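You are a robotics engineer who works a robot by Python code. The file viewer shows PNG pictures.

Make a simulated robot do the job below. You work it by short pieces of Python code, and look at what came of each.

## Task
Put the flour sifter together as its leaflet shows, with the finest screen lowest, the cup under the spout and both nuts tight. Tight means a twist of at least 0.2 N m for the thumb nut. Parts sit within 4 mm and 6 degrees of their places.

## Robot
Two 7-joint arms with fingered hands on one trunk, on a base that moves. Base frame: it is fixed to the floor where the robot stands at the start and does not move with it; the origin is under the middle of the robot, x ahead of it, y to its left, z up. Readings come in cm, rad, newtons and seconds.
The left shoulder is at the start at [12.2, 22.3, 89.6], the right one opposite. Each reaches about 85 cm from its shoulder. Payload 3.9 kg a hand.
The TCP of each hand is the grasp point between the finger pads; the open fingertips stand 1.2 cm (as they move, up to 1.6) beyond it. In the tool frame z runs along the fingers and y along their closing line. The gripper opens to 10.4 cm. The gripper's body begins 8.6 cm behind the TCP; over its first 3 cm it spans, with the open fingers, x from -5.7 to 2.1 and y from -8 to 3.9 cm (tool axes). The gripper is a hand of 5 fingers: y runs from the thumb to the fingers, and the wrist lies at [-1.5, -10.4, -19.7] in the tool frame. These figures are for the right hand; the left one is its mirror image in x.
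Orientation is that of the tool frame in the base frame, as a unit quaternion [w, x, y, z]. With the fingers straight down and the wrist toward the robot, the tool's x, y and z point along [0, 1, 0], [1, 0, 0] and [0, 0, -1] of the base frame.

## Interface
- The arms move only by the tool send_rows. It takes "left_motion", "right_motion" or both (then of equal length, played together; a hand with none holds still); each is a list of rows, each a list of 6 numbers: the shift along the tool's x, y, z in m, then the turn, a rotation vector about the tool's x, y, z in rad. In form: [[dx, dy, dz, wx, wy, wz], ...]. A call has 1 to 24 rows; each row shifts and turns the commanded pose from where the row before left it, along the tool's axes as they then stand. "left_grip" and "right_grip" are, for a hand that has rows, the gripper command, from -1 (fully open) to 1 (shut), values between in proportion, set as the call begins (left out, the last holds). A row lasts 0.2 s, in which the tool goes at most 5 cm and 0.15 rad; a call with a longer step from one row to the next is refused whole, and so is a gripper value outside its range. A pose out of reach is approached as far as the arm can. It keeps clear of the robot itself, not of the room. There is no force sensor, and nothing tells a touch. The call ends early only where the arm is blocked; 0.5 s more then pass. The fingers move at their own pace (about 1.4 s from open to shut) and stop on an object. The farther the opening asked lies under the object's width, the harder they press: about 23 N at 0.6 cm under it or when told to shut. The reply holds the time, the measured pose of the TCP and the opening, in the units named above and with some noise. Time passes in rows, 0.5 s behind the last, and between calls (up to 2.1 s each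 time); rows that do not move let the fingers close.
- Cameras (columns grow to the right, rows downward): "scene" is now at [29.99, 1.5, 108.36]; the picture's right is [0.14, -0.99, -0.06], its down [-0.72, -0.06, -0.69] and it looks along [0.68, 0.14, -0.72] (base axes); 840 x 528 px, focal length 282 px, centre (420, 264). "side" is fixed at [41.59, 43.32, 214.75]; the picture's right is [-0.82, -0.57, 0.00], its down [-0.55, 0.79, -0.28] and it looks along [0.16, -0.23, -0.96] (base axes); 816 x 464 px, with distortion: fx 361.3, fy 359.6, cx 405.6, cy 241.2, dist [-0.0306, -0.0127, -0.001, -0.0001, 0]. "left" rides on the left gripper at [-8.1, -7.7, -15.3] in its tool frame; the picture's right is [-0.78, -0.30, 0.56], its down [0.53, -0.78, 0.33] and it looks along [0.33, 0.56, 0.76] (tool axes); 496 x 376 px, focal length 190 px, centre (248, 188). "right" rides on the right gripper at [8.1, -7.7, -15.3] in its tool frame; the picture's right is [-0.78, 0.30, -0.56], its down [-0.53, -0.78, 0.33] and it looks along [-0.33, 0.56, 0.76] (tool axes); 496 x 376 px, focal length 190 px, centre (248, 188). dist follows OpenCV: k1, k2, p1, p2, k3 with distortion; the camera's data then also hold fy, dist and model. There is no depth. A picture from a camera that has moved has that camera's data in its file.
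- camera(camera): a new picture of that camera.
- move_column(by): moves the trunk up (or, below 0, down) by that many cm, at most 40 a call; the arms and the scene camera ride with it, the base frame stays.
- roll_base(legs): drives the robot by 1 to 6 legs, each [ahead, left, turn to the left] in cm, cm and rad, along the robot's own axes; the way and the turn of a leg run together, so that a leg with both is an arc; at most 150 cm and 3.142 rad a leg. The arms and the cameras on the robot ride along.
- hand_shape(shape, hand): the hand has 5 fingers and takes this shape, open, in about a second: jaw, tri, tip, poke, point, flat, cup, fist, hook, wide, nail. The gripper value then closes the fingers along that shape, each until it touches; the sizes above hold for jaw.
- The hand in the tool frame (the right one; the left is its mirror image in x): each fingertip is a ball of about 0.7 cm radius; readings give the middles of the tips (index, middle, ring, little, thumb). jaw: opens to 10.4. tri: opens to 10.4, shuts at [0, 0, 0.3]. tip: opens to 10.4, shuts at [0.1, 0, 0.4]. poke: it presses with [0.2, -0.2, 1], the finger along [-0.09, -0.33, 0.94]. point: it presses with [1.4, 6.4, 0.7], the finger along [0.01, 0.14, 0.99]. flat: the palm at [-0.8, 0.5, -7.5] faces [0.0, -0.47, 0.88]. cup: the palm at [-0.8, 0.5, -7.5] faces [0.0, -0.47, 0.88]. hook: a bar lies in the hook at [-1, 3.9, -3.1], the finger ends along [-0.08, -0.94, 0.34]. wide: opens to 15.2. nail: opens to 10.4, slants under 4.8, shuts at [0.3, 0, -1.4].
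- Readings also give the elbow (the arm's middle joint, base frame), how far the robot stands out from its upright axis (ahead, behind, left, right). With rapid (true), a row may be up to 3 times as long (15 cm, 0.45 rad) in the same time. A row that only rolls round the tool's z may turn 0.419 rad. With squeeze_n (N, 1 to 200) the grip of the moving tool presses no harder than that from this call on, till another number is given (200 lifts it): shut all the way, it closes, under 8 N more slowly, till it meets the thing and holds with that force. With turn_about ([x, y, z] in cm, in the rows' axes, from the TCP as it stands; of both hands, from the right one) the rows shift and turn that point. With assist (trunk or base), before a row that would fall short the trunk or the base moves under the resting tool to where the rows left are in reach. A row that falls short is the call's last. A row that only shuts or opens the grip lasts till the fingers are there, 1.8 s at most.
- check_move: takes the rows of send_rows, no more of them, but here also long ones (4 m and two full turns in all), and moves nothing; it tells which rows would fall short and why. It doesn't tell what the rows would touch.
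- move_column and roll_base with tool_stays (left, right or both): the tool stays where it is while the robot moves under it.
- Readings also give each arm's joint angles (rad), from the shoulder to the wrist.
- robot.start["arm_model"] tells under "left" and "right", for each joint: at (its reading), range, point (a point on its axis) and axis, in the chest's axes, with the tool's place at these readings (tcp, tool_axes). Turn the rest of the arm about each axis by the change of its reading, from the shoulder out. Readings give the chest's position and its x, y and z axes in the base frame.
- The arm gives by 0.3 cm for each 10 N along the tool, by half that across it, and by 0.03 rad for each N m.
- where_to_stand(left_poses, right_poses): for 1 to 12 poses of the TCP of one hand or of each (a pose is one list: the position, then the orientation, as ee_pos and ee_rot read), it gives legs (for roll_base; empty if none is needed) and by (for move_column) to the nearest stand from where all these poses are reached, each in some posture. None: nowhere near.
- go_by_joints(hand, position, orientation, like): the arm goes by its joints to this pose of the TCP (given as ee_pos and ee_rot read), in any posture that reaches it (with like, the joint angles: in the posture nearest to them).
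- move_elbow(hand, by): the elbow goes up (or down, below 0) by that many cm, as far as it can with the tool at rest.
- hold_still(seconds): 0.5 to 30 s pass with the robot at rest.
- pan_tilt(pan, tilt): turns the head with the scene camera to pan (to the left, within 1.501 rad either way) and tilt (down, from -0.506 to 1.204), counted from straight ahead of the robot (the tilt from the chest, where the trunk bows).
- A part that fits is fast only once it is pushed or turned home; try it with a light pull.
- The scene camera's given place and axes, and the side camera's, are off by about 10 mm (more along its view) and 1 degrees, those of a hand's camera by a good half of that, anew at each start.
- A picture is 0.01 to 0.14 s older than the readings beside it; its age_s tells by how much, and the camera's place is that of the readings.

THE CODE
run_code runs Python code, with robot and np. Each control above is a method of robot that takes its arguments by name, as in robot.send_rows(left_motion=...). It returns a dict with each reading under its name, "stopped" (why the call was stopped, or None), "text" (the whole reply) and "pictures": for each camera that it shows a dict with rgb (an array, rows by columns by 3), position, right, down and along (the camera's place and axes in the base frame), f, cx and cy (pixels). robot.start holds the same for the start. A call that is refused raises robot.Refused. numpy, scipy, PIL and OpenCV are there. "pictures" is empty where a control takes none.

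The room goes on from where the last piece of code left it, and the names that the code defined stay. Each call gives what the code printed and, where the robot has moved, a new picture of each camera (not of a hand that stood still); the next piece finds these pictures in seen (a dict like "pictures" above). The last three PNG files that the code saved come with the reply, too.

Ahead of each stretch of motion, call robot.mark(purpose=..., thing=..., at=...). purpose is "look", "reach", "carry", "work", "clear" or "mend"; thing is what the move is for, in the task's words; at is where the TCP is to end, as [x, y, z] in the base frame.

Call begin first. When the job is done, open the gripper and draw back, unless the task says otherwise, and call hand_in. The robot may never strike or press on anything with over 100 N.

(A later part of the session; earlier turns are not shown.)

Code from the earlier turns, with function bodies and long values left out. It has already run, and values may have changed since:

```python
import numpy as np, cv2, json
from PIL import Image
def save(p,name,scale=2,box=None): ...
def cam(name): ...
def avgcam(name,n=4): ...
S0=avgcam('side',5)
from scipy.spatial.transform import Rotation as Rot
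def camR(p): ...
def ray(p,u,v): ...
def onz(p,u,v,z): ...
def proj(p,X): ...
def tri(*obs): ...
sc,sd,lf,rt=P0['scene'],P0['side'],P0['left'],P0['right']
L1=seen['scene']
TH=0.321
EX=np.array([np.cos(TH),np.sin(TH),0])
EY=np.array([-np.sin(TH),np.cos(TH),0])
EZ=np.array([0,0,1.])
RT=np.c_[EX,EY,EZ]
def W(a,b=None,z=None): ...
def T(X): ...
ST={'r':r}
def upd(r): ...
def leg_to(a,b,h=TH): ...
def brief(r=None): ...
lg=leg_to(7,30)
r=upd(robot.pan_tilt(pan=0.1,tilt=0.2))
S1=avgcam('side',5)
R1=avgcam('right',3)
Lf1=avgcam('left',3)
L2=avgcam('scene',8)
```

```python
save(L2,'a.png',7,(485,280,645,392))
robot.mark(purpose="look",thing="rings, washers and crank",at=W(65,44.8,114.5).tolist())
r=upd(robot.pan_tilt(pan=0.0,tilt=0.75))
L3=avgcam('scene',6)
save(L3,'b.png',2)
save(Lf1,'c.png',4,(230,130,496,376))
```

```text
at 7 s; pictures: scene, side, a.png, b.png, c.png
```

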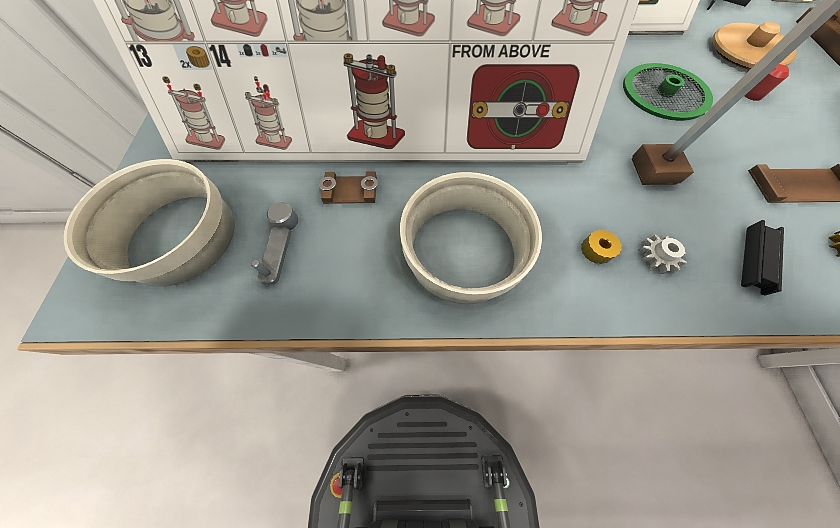

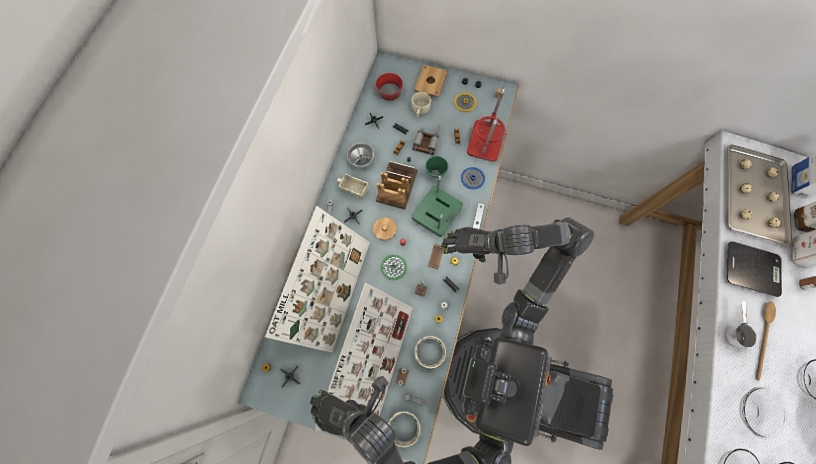

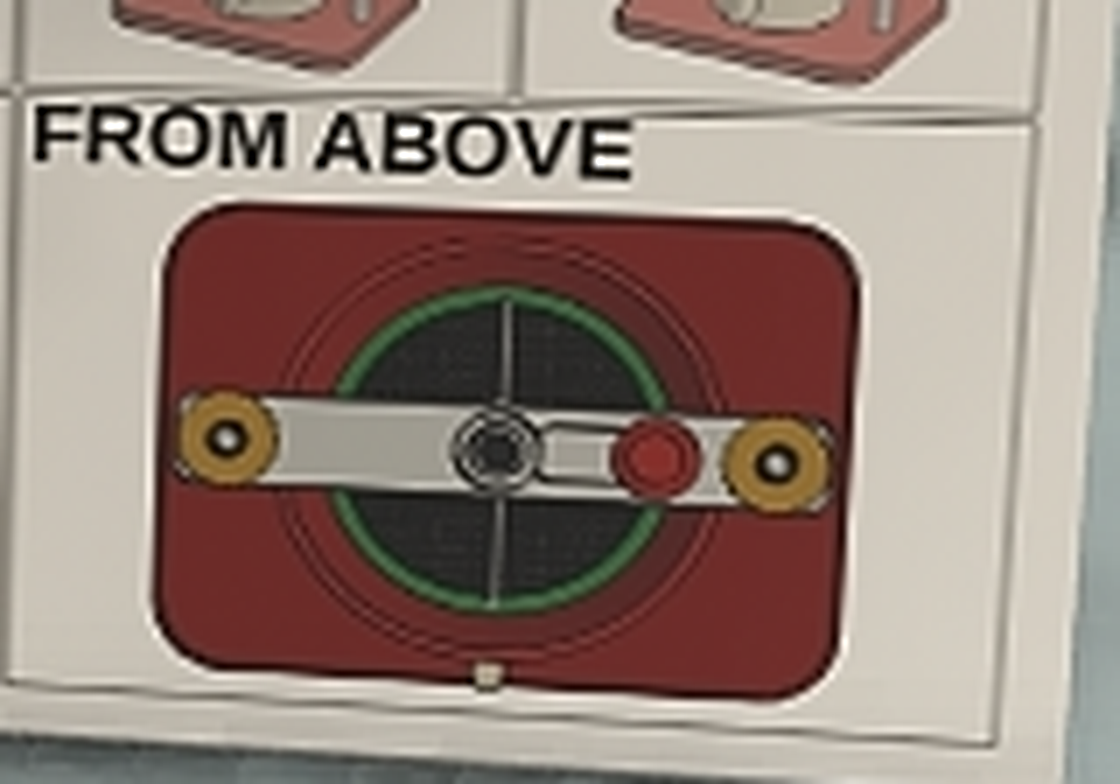

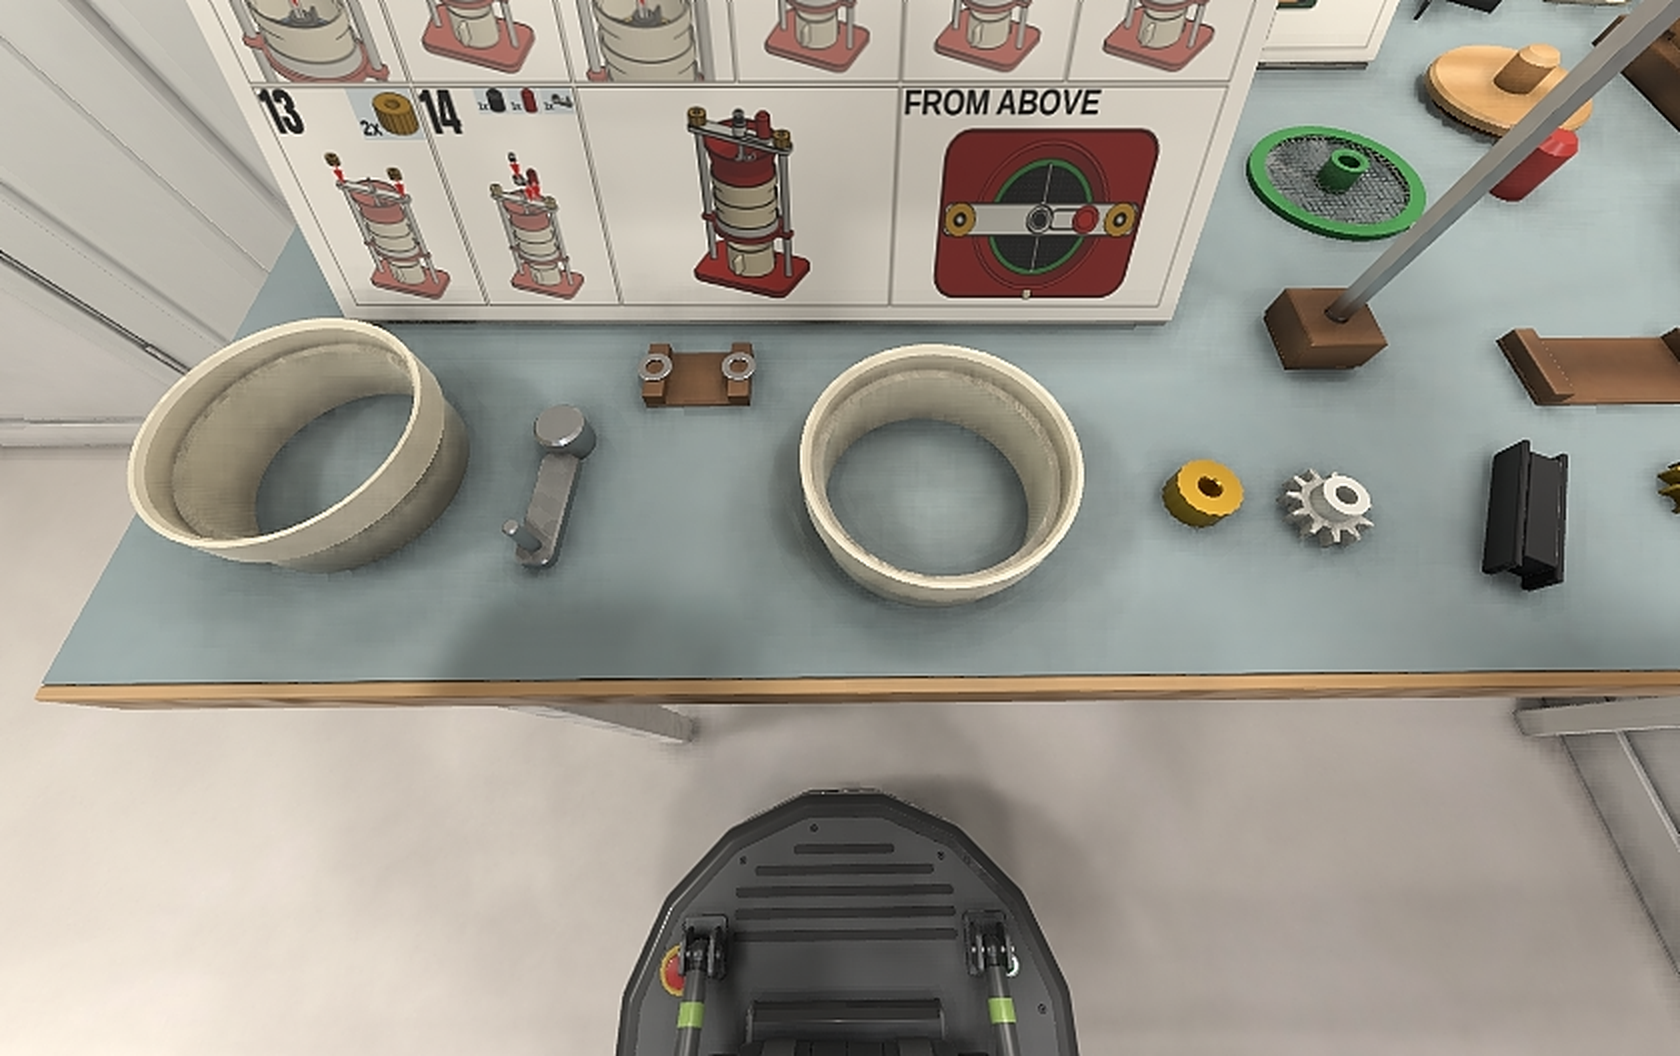

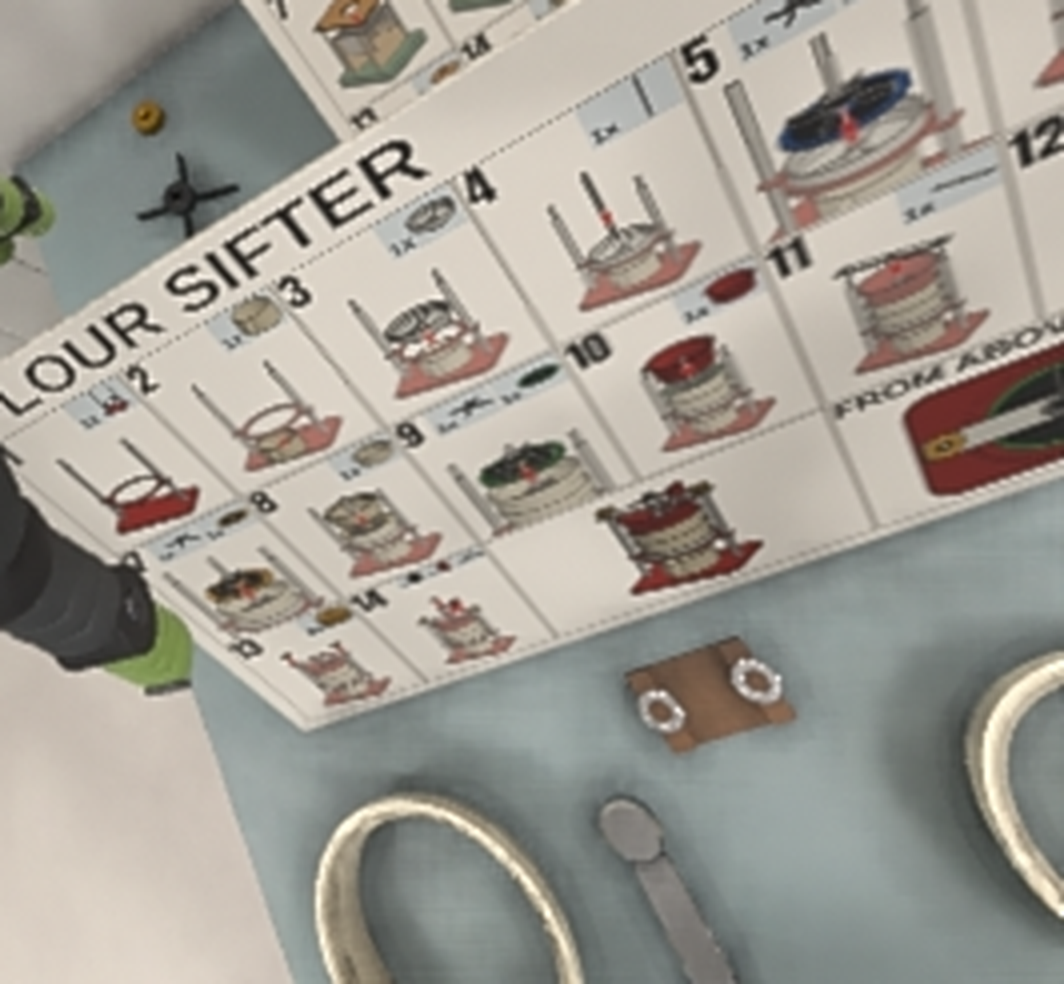

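```python
save(L3,'a.png',10,(200,35,330,160))
save(L3,'b.png',8,(240,155,420,295))
save(L3,'c.png',6,(560,50,800,290))
```

```text
at 7 s; pictures: a.png, b.png, c.png
```

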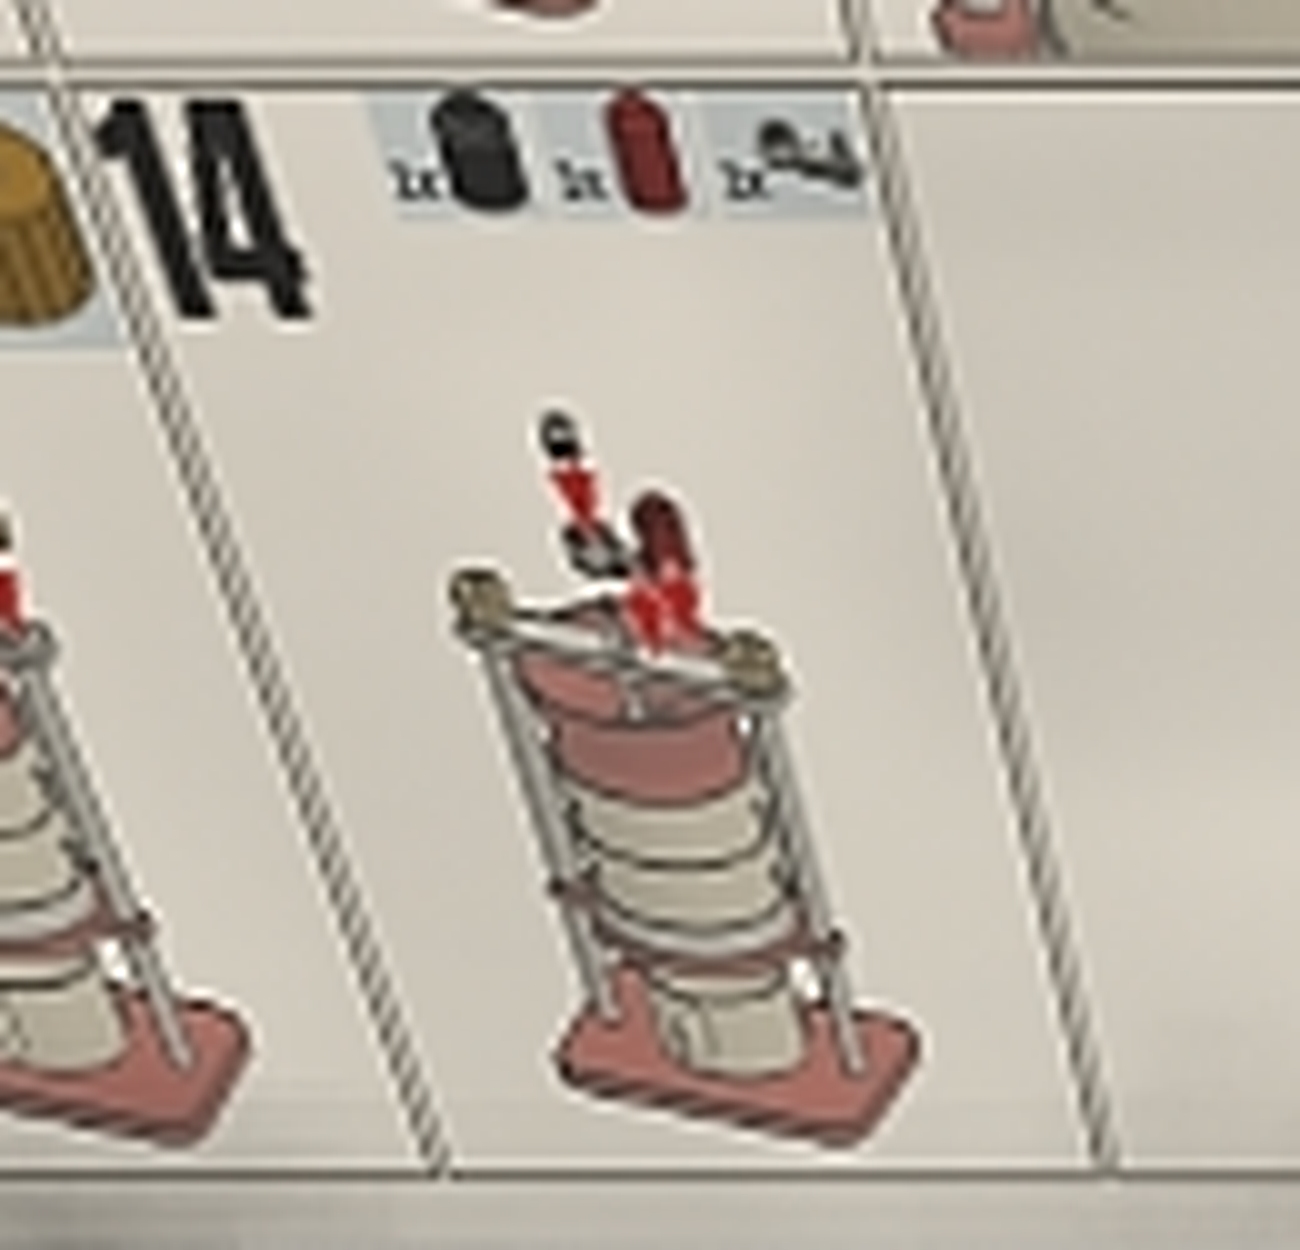

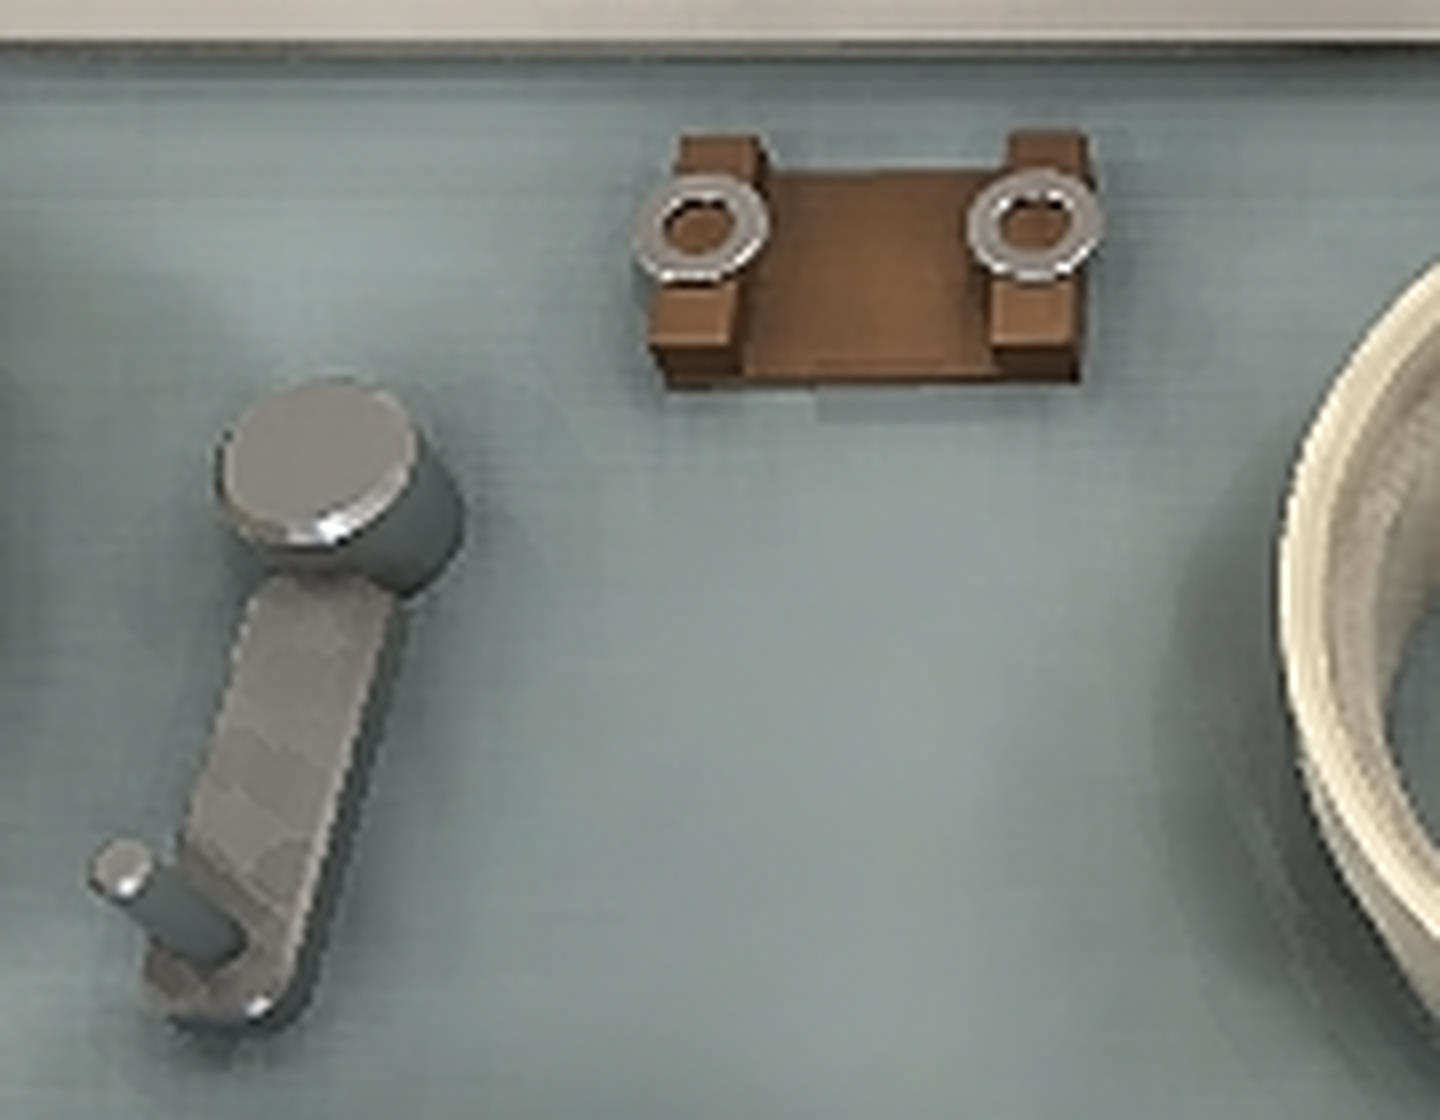

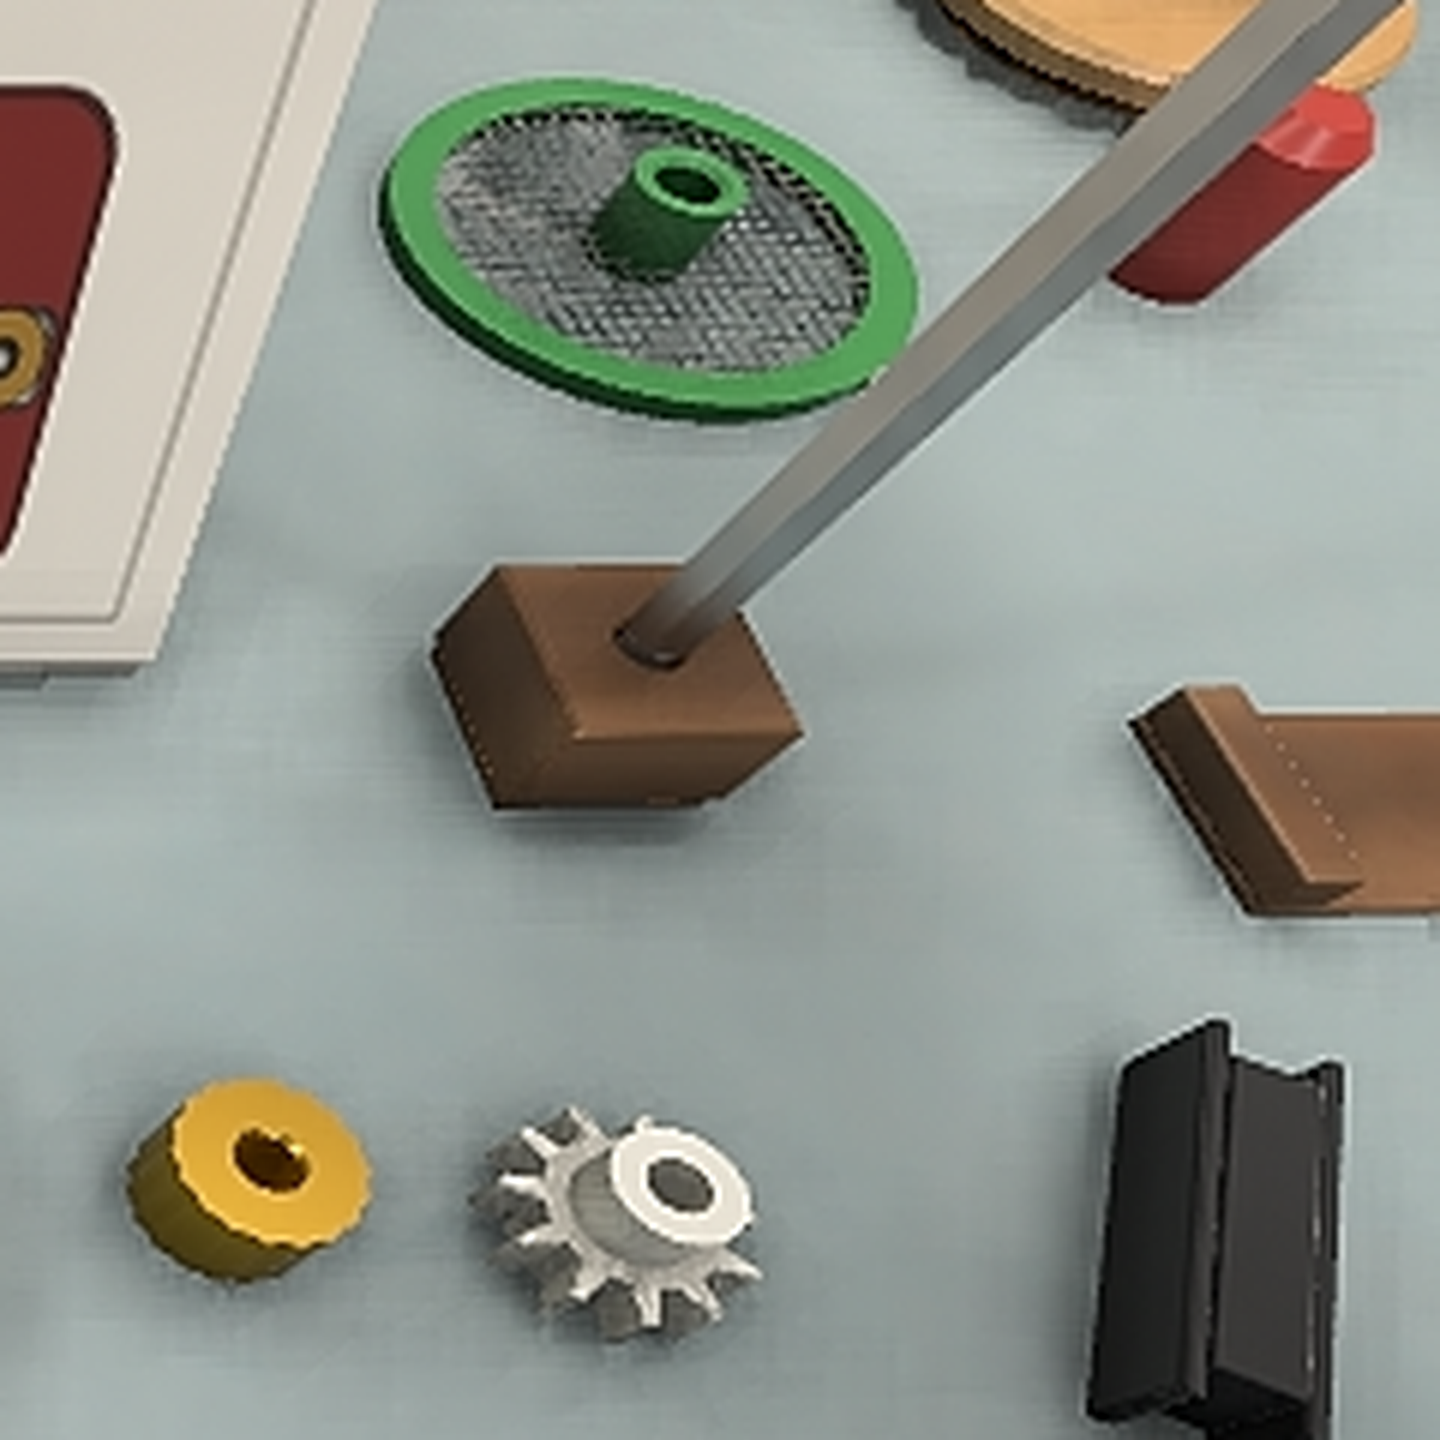

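```python
for i in range(3):
    rr=robot.camera(camera='scene'); p=rr['pictures']['scene']; print(p['position'],p['along'],p['right'],rr.get('left_ee_pos'),rr.get('right_ee_pos'))
for i in range(3):
    rr=robot.camera(camera='right'); p=rr['pictures']['right']; print(p['position'],p['along'],p['right'],rr.get('right_ee_pos'),rr.get('right_ee_rot'))
print(rr.keys())
import os,sys; print(os.cpu_count(), cv2.__version__, sys.version)
```

```text
[ 22.8   39.11 105.51] [ 0.378  0.126 -0.917] [ 0.314 -0.949 -0.001] None None
[ 22.8   39.11 105.51] [ 0.378  0.126 -0.917] [ 0.314 -0.949 -0.001] None None
[ 22.8   39.11 105.51] [ 0.378  0.126 -0.917] [ 0.314 -0.949 -0.001] None None
[ 33.18  15.86 123.96] [ 0.631 -0.142 -0.762] [ 0.525 -0.645  0.555] None None
[ 33.18  15.86 123.96] [ 0.631 -0.142 -0.762] [ 0.525 -0.645  0.555] None None
[ 33.18  15.86 123.96] [ 0.631 -0.142 -0.762] [ 0.525 -0.645  0.555] None None
dict_keys(['stopped', 'text', 'taken', 'pictures'])
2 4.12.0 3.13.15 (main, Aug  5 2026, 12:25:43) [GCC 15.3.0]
at 7 s; pictures: none, as the robot has not moved
```

```python
from scipy.optimize import least_squares
from scipy import ndimage as ndi
PICS={}
def reg(name,p,camname):
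    q=dict(p); q['cam']=camname; q['position']=np.array(p['position'],float)
    U,_,Vt=np.linalg.svd(camR(p)); Rm=U@Vt; q['right'],q['down'],q['along']=Rm[:,0],Rm[:,1],Rm[:,2]
    q['gray']=cv2.cvtColor(p['rgb'],cv2.COLOR_RGB2GRAY).astype(np.float32); PICS[name]=q; return q
for n,p,c in [('sc0',sc,'scene'),('L1',L1,'scene'),('L2',L2,'scene'),('L3',L3,'scene'),('lf0',lf,'left'),('rt0',rt,'right'),('lf1',Lf1,'left'),('rt1',R1,'right'),('sd0',S0,'side'),('sd1',S1,'side')]: reg(n,p,c)
CAL={k:np.zeros(6) for k in ('scene','left','right','side')}
def C(name,cal=None):
    """calibrated camera, in TABLE frame"""
    p=PICS[name]; d=(cal or CAL)[p['cam']]; R0=camR(p); Rm=RT.T@R0@Rot.from_rotvec(d[3:]).as_matrix()
    q=dict(p); q['position']=RT.T@(p['position']+R0@d[:3]); q['right'],q['down'],q['along']=Rm[:,0],Rm[:,1],Rm[:,2]
    return q
def sample(p,X,key='gray'):
    uv=proj(p,X.reshape(-1,3)).reshape(X.shape[:-1]+(2,)).astype(np.float32)-0.5
    return cv2.remap(p[key],uv[...,0],uv[...,1],cv2.INTER_CUBIC,borderMode=cv2.BORDER_CONSTANT)
def planegrid(o,e1,e2,w,h,res):
    xs=(np.arange(int(w*res))+.5)/res; ys=(np.arange(int(h*res))+.5)/res
    return o+xs[None,:,None]*e1+ys[:,None,None]*e2
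print(tri((C('L2'),235,368.5),(C('L3'),174,160),(C('lf1'),306.5,312.5)))
print(tri((C('L2'),637.5,393),(C('L3'),585,160.5),(C('sc0'),220,294),(C('L1'),519,327)))
print(tri((C('L2'),659,66),(C('L1'),517.5,95)))
print(tri((C('L2'),705.5,59),(C('L1'),703,17)), tri((C('L2'),691,265),(C('L1'),698,238),(C('sc0'),369,180)))
```

```text
(array([55.35, 55.15, 82.87]), [0.38, 0.32, 0.32])
(array([54.51, 12.81, 83.37]), [0.3, 0.59, 0.63, 0.55])
(array([ 69.94,  12.68, 109.26]), [0.15, 0.15])
(array([ 92.6 ,  -6.23, 109.5 ]), [0.03, 0.03]) (array([76.41, -6.21, 83.47]), [0.16, 0.47, 0.52])
at 7 s; pictures: none, as the robot has not moved
```

```python
def norm(im,s=6):
    im=im-cv2.GaussianBlur(im,(0,0),s); return im
def match_plane(o,e1,e2,w,h,ref,others,res=12,ps=3.0,step=2.2,search=1.6,thr=0.8):
    G=planegrid(o,e1,e2,w,h,res); ims={n:sample(C(n),G) for n in [ref]+others}
    valid={}
    for n in ims:
        p=C(n); uv=proj(p,G.reshape(-1,3)).reshape(G.shape[:2]+(2,)); H,Wd=p['gray'].shape
        valid[n]=(uv[...,0]>2)&(uv[...,0]<Wd-2)&(uv[...,1]>2)&(uv[...,1]<H-2)
    nm={n:norm(cv2.GaussianBlur(ims[n],(0,0),1.0),8) for n in ims}
    hp=int(ps*res/2); sr=int(search*res); tracks=[]
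    for y in range(hp+sr,G.shape[0]-hp-sr,int(step*res)):
        for x in range(hp+sr,G.shape[1]-hp-sr,int(step*res)):
            if not valid[ref][y-hp:y+hp+1,x-hp:x+hp+1].all(): continue
            t=nm[ref][y-hp:y+hp+1,x-hp:x+hp+1]
            gy,gx=np.gradient(t); ev=np.linalg.eigvalsh([[np.mean(gx*gx),np.mean(gx*gy)],[np.mean(gx*gy),np.mean(gy*gy)]])
            if ev[0]<6: continue
            tr=[(ref,)+tuple(proj(C(ref),G[y,x]))]
            for n in others:
                if not valid[n][y-hp:y+hp+1,x-hp:x+hp+1].all(): continue
                m=cv2.matchTemplate(nm[n][y-hp-sr:y+hp+sr+1,x-hp-sr:x+hp+sr+1],t,cv2.TM_CCOEFF_NORMED)
                j,i=np.unravel_index(m.argmax(),m.shape)
                if m[j,i]<thr or min(i,j)==0 or max(i,j)==2*sr: continue
                dx=i-sr+0.5*(m[j,i-1]-m[j,i+1])/(m[j,i-1]-2*m[j,i]+m[j,i+1]); dy=j-sr+0.5*(m[j-1,i]-m[j+1,i])/(m[j-1,i]-2*m[j,i]+m[j+1,i])
                tr.append((n,)+tuple(proj(C(n),G[y,x]+(dx*e1+dy*e2)/res)))
            if len(tr)>1: tracks.append(tr)
    return tracks,ims
up=np.array([0.5,0,0.866])
A_o=np.array([70.3,57,109.3])+up*1.5; 
trA,ims=match_plane(A_o,np.array([0,-1.,0]),-up,46,33,'L2',['sc0','L1','L3','lf0','lf1','rt1'])
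B_o=np.array([92,38,109.5])+up*1.5
trB,imsB=match_plane(B_o,np.array([0,-1.,0]),-up,46,33,'sc0',['L1','L2','lf0','lf1','rt1'],thr=0.78)
from collections import Counter
print(Counter(o[0] for t in trA for o in t),Counter(o[0] for t in trB for o in t))
Image.fromarray(np.clip(np.vstack([np.hstack([ims[n] for n in ['L2','sc0','L1']]),np.hstack([ims[n] for n in ['L3','lf1','rt1']]),np.hstack([imsB[n] for n in ['sc0','L1','lf1']])]),0,255).astype(np.uint8)).save('a.png')
```

```text
Counter({'L2': 214, 'lf1': 167, 'L1': 103, 'lf0': 83, 'sc0': 71, 'rt1': 69, 'L3': 63}) Counter({'sc0': 134, 'L1': 107, 'rt1': 99, 'lf1': 58, 'lf0': 35, 'L2': 23})
at 7 s; pictures: a.png
```

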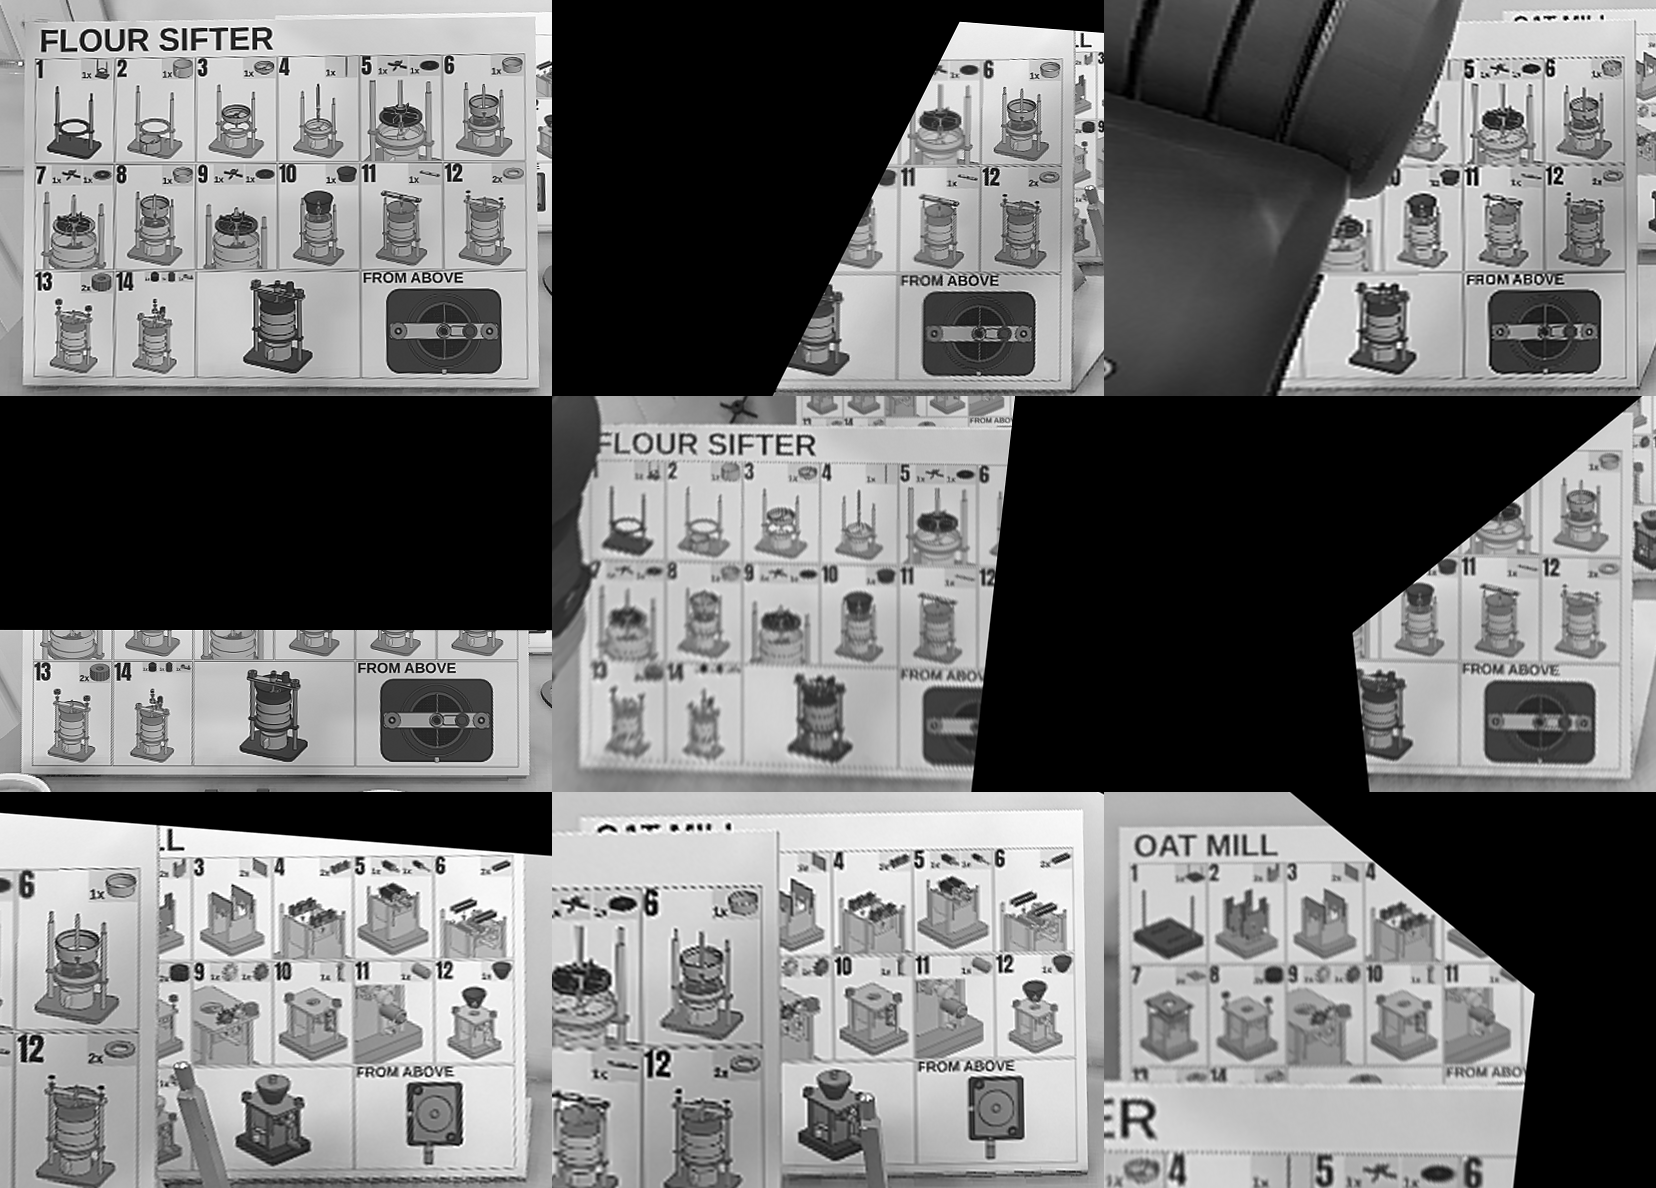

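```python
CAMS=['scene','left','right','side']
SIG=np.r_[[1,1,1.3,.017,.017,.017],[.5,.5,.7,.01,.01,.01],[.5,.5,.7,.01,.01,.01],[1,1,1.5,.017,.017,.017]]
def prep(tracks):
    names=sorted({o[0] for t in tracks for o in t}); ti=[];ni=[];xy=[]
    for k,t in enumerate(tracks):
        for n,u,v in t:
            p=PICS[n]; o,d=ray(p,u,v); c=d@camR(p); ti.append(k);ni.append(names.index(n));xy.append(c[:2]/c[2])
    return names,np.array(ti),np.array(ni),np.array(xy)
def ba_res(cal,D,ret=False):
    names,ti,ni,xy=D; cs=[C(n,cal) for n in names]
    O=np.array([c['position'] for c in cs])[ni]; Rm=np.array([camR(c) for c in cs])[ni]; f=np.array([c['f'] for c in cs])[ni]
    d=np.einsum('nij,nj->ni',Rm,np.c_[xy,np.ones(len(xy))]); d/=np.linalg.norm(d,axis=1)[:,None]
    M=np.eye(3)-d[:,:,None]*d[:,None,:]; w=np.ones(len(d)); N=ti.max()+1
    for it in range(2):
        A=np.zeros((N,3,3));b=np.zeros((N,3)); np.add.at(A,ti,M*w[:,None,None]); np.add.at(b,ti,np.einsum('nij,nj->ni',M,O)*w[:,None])
        X=np.linalg.solve(A+1e-12*np.eye(3),b[...,None])[...,0]; w=(f/np.linalg.norm(X[ti]-O,axis=1))**2
    c=np.einsum('nji,nj->ni',Rm,X[ti]-O); e=(c[:,:2]/c[:,2:]-xy)*f[:,None]
    return (e,X) if ret else e.ravel()
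def run_ba(tracks,extra=None,sig=0.35,verbose=True):
    D=prep(tracks)
    def un(x): return {k:x[6*i:6*i+6] for i,k in enumerate(CAMS)}
    def fun(x):
        cal=un(x*SIG); e=ba_res(cal,D)/sig; e=np.sign(e)*np.sqrt(np.log1p(e*e))
        return np.r_[e,x,extra(cal) if extra else []]
    s=least_squares(fun,np.concatenate([CAL[k] for k in CAMS])/SIG)
    cov=np.linalg.inv(s.jac.T@s.jac); sd_=np.sqrt(np.diag(cov))*SIG; cal=un(s.x*SIG)
    e,X=ba_res(cal,D,True)
    if verbose:
        for i,k in enumerate(CAMS): print(k,cal[k][:3],np.degrees(cal[k][3:]),'+-',sd_[6*i:6*i+3],np.degrees(sd_[6*i+3:6*i+6]))
        print({n:round(float(np.median(np.linalg.norm(e[D[2]==i],axis=1))),2) for i,n in enumerate(D[0])})
    return cal,X
TRK=trA+trB
cal,X=run_ba(TRK)
for nm,XX in (('A',X[:len(trA)]),('B',X[len(trA):])):
    m=np.median(XX,0); u,s,vt=np.linalg.svd(XX-XX.mean(0)); print(nm,m,vt[2],np.median(abs((XX-XX.mean(0))@vt[2])))
```

```text
scene [0.014 0.464 0.952] [0.648 0.041 0.724] +- [0.019 0.025 0.009] [0.018 0.017 0.008]
left [ 0.158 -0.983 -1.153] [ 0.089 -0.34   0.493] +- [0.034 0.033 0.023] [0.031 0.04  0.016]
right [-0.213  0.175  0.945] [-0.053 -0.456 -0.03 ] +- [0.05  0.048 0.034] [0.058 0.042 0.048]
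side [0. 0. 0.] [0. 0. 0.] +- [1.  1.  1.5] [0.974 0.974 0.974]
{'L1': 0.05, 'L2': 0.07, 'L3': 0.08, 'lf0': 0.16, 'lf1': 0.1, 'rt1': 0.06, 'sc0': 0.06}
A [63.087 34.283 96.248] [-0.866  0.018  0.5  ] 0.011054490950576285
B [85.332  8.425 96.58 ] [-0.868  0.     0.496] 0.043390045761178615
at 7 s; pictures: none, as the robot has not moved
```

```python
CAL.update(cal)
def fitplane(XX):
    for i in range(3):
        m=XX.mean(0); n=np.linalg.svd(XX-m)[2][2]; d=abs((XX-m)@n); XX=XX[d<max(3*np.median(d),0.03)]
    if n[2]<0:n=-n
    return m,n
mA,nA=fitplane(X[:len(trA)]); mB,nB=fitplane(X[len(trA):])
def frame(m,n,o):
    e1=np.cross([0,0,1.],n); e1/=np.linalg.norm(e1); e2=-np.cross(n,e1); o=o-n*((o-m)@n); return o,e1,e2
FA=frame(mA,nA,A_o);FB=frame(mB,nB,B_o);print(FA,FB)
# blur reference for side matching
for n in ('L2','sc0','lf1'):
    q=dict(PICS[n]); q['gray']=cv2.GaussianBlur(q['gray'],(0,0),1.3 if n!='lf1' else 0.5); PICS[n+'b']=q
t1,im1=match_plane(*FA,46,33,'L2b',['sd0','L3','lf1','L1'],ps=6,step=3,search=3,thr=0.7)
t2,im2=match_plane(*FB,46,33,'sc0b',['sd0','L1','rt1'],ps=6,step=3,search=3,thr=0.7)
t3,im3=match_plane(*FB,46,33,'lf1b',['sd0','sc0'],ps=6,step=3,search=3,thr=0.7)
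tS=[t for t in t1+t2+t3 if any(o[0]=='sd0' for o in t) and len(t)>2]; print(len(tS))
man=[[('sc0',596,335),('sd0',477.2,222.8),('rt0',90.5,152.5)],[('sc0',525,352),('sd0',473.5,239.3),('rt0',37,139)],[('sc0',663,318),('sd0',480.8,206.3),('rt0',134.5,165)]]
cal,X2=run_ba(TRK+tS+man); CAL.update(cal)
for t in man: print(tri(*[(C(n),u,v) for n,u,v in t]))
print(tri((C('L2'),235,368.5),(C('L3'),174,160),(C('lf1'),306.5,312.5)))
def ortho(name,a0,a1,b0,b1,z,res):
    G=planegrid(np.array([a1,b1,z],float),np.array([0,-1.,0]),np.array([-1.,0,0]),b1-b0,a1-a0,res)
    return sample(C(name),G,'rgb')
def gridded(im,a0,a1,b0,b1,res,st=10):
    im=im.copy()
    for a in range(int(np.ceil(a0/st))*st,int(a1)+1,st):
        y=int((a1-a)*res); cv2.line(im,(0,y),(12,y),(255,0,255),1); cv2.putText(im,str(a),(14,y+4),0,0.45,(255,0,255),1)
        for b in range(int(np.ceil(b0/st))*st,int(b1)+1,st): cv2.drawMarker(im,(int((b1-b)*res),y),(255,0,255),0,7,1)
    for b in range(int(np.ceil(b0/st))*st,int(b1)+1,st): cv2.putText(im,str(b),(int((b1-b)*res)-10,14),0,0.45,(255,0,255),1)
    return im
Image.fromarray(gridded(ortho('sd1',25,110,-105,70,82.5,10),25,110,-105,70,10)).save('a.png')
```

```text
(array([ 71.7  ,  56.987, 110.224]), array([-0.02, -1.  ,  0.  ]), array([-0.5  ,  0.01 , -0.866])) (array([ 93.492,  37.995, 110.372]), array([-0.006, -1.   ,  0.   ]), array([-0.498,  0.003, -0.867]))
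152
scene [0.016 0.463 0.954] [0.648 0.041 0.725] +- [0.017 0.023 0.008] [0.016 0.016 0.007]
left [ 0.162 -0.987 -1.152] [ 0.087 -0.341  0.496] +- [0.03 0.03 0.02] [0.027 0.036 0.014]
right [-0.217  0.178  0.952] [-0.046 -0.454 -0.024] +- [0.048 0.045 0.032] [0.054 0.041 0.045]
side [-0.115  0.126  1.044] [0.568 0.117 0.451] +- [0.211 0.196 0.072] [0.09  0.098 0.048]
{'L1': 0.05, 'L2': 0.07, 'L2b': 0.02, 'L3': 0.06, 'lf0': 0.16, 'lf1': 0.08, 'lf1b': 0.05, 'rt0': 0.57, 'rt1': 0.05, 'sc0': 0.05, 'sc0b': 0.04, 'sd0': 0.05}
(array([ 39.99, -25.15,  82.98]), [0.03, 0.03, 0.02])
(array([ 39.82, -18.18,  82.91]), [0.06, 0.1, 0.12])
(array([ 40.14, -32.25,  82.92]), [0.05, 0.05, 0.1])
(array([55.76, 54.97, 82.6 ]), [0.08, 0.03, 0.05])
at 7 s; pictures: a.png
```

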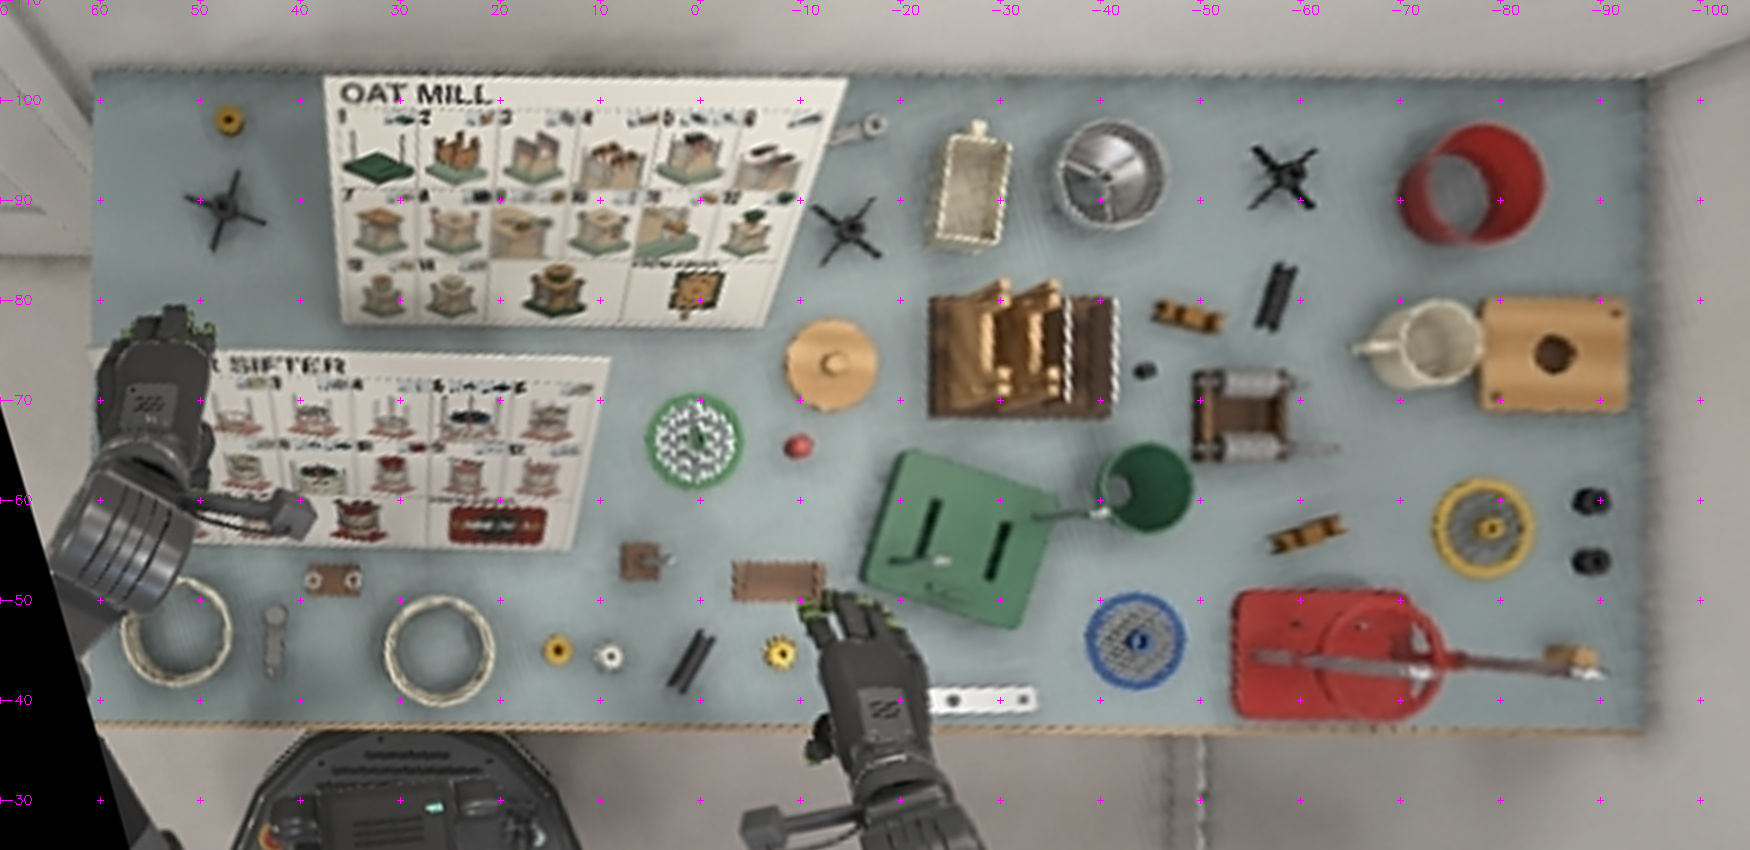

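```python
AM=robot.start['arm_model']
def rotm(ax,a):
    x,y,z=ax; K=np.array([[0,-z,y],[z,0,-x],[-y,x,0]]); return np.eye(3)+np.sin(a)*K+(1-np.cos(a))*K@K
def orth(M):
    U,_,Vt=np.linalg.svd(M); return U@Vt
MOD={}
for s in ('left','right'):
    m=AM[s]; ax=np.array(m['axis']); ax/=np.linalg.norm(ax,axis=1)[:,None]
    MOD[s]=dict(at=np.array(m['at']),rng=np.array(m['range']),pt=np.array(m['point']),ax=ax,tcp=np.array(m['tcp']),R=orth(np.array(m['tool_axes']).T))
def chest(r=None):
    r=r or ST['r']; return T(r['chest position']),RT.T@orth(np.array(r['chest axes']).T)
def fk(s,q,ch):
    m=MOD[s]; Rm=ch[1].copy(); t=ch[0].copy(); pts=[];axs=[]
    for i in range(7):
        pts.append(Rm@m['pt'][i]+t); axs.append(Rm@m['ax'][i])
        Ri=rotm(m['ax'][i],q[i]-m['at'][i]); t=t+Rm@(m['pt'][i]-Ri@m['pt'][i]); Rm=Rm@Ri
    return Rm@m['tcp']+t,Rm@m['R'],np.array(pts),np.array(axs)
def q2R(q): return Rot.from_quat([q[1],q[2],q[3],q[0]]).as_matrix()
def R2q(Rm):
    x,y,z,w=Rot.from_matrix(Rm).as_quat(); return [float(w),float(x),float(y),float(z)]
def pose(s,r=None):
    r=r or ST['r']; return T(r[s+'_ee_pos']),RT.T@q2R(r[s+'_ee_rot'])
def joints(s,r=None): return np.array((r or ST['r'])[s+'_joint angles'])
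for s in ('left','right'):
    p,Rm,pts,axs=fk(s,joints(s),chest()); p2,R2=pose(s)
    print(s,p-p2,np.degrees(Rot.from_matrix(Rm.T@R2).as_rotvec()))
    print(pts,'upper',np.linalg.norm(pts[3]-pts[1]),'fore',np.linalg.norm(pts[5]-pts[3]),'wrist in tool',(pts[5]-p)@Rm,(pts[6]-p)@Rm,axs[6]@Rm)
    for i in range(2,6,2): pass
    q0=np.zeros(7); print('zero',fk(s,q0,(np.zeros(3),np.eye(3)))[2:],)
# wall stripe seen by the side camera
for u,v in ((200,163),(290,30),(60,380)):
    o,d=ray(C('sd1'),u,v); print(o+d*(102.7-o[0])/d[0])
for u,v in ((705,137),(688,400),(622,220),(700,170)):
    print(onz(C('sd1'),u,v,0),onz(C('sd1'),u,v,75),onz(C('sd1'),u,v,90))
print('legs',onz(C('L3'),346,365,0),onz(C('L3'),758,360,0),onz(C('sc0'),680,422,0),'base front',onz(C('L3'),420,395,15))
```

```text
left [-0.375  0.023  0.219] [0.009 0.048 0.011]
[[ 18.641  45.418  89.607]
 [ 18.643  52.368  89.614]
 [ 25.961  55.306  95.467]
 [ 42.849  60.504 110.224]
 [ 47.435  56.942 118.215]
 [ 54.339  46.338 134.424]
 [ 57.641  46.345 130.034]] upper 32.81651564801199 fore 30.30369613801879 wrist in tool [  1.493 -10.44  -19.723] [  1.497  -7.133 -15.336] [-0.    -0.602 -0.799]
zero (array([[  3.77 ,  15.45 ,  -0.02 ],
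       [  3.778,  22.4  ,  -0.03 ],
       [  3.803,  22.391,  -9.851],
       [  5.857,  22.365, -32.781],
       [  3.886,  22.36 , -42.46 ],
       [  3.927,  22.348, -63.023],
       [  3.938,  22.347, -68.517]]), array([[-0.   , -1.   ,  0.001],
       [ 1.   , -0.   ,  0.002],
       [-0.002,  0.001,  1.   ],
       [-0.   , -1.   ,  0.001],
       [-0.002,  0.001,  1.   ],
       [-0.   , -1.   ,  0.001],
       [-0.002,  0.001,  1.   ]]))
right [-0.43   0.067 -0.001] [-0.05   0.038 -0.034]
[[ 18.637  14.708  89.608]
 [ 18.63    7.758  89.614]
 [ 16.718  -0.089  95.21 ]
 [ 13.54  -17.721 109.665]
 [ 19.818 -14.584 116.622]
 [ 33.476  -4.818 128.496]
 [ 36.769  -4.811 124.092]] upper 32.81997120191143 fore 30.307814008076146 wrist in tool [ -1.5   -10.443 -19.727] [ -1.495  -7.141 -15.33 ] [-0.     0.602  0.799]
zero (array([[  3.76 , -15.26 ,   0.01 ],
       [  3.754, -22.21 ,   0.024],
       [  3.776, -22.214,  -9.803],
       [  5.836, -22.237, -32.73 ],
       [  3.854, -22.237, -42.411],
       [  3.901, -22.257, -62.976],
       [  3.908, -22.254, -68.475]]), array([[-0.   , -1.   ,  0.001],
       [-1.   ,  0.   , -0.002],
       [ 0.002, -0.001, -1.   ],
       [-0.   , -1.   ,  0.001],
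       [ 0.002, -0.001, -1.   ],
       [-0.   , -1.   ,  0.001],
       [ 0.002, -0.001, -1.   ]]))
[102.7     4.966 150.134]
[102.7   -38.097 143.643]
[102.7    47.66  157.443]
[-109.52  -166.961    0.   ] [-52.383 -98.594  75.   ] [-40.955 -84.92   90.   ]
[-107.571   11.541   -0.   ] [-51.117  17.265  75.   ] [-39.827  18.41   90.   ]
[-57.227 -86.58    0.   ] [-18.441 -46.422  75.   ] [-10.684 -38.39   90.   ]
[-106.51  -138.828    0.   ] [-50.429 -80.334  75.   ] [-39.213 -68.635  90.   ]
legs [42.272 56.278  0.   ] [ 41.981 -88.211   0.   ] [ 41.974 -89.69    0.   ] base front [32.616 30.373 15.   ]
at 7 s; pictures: none, as the robot has not moved
```

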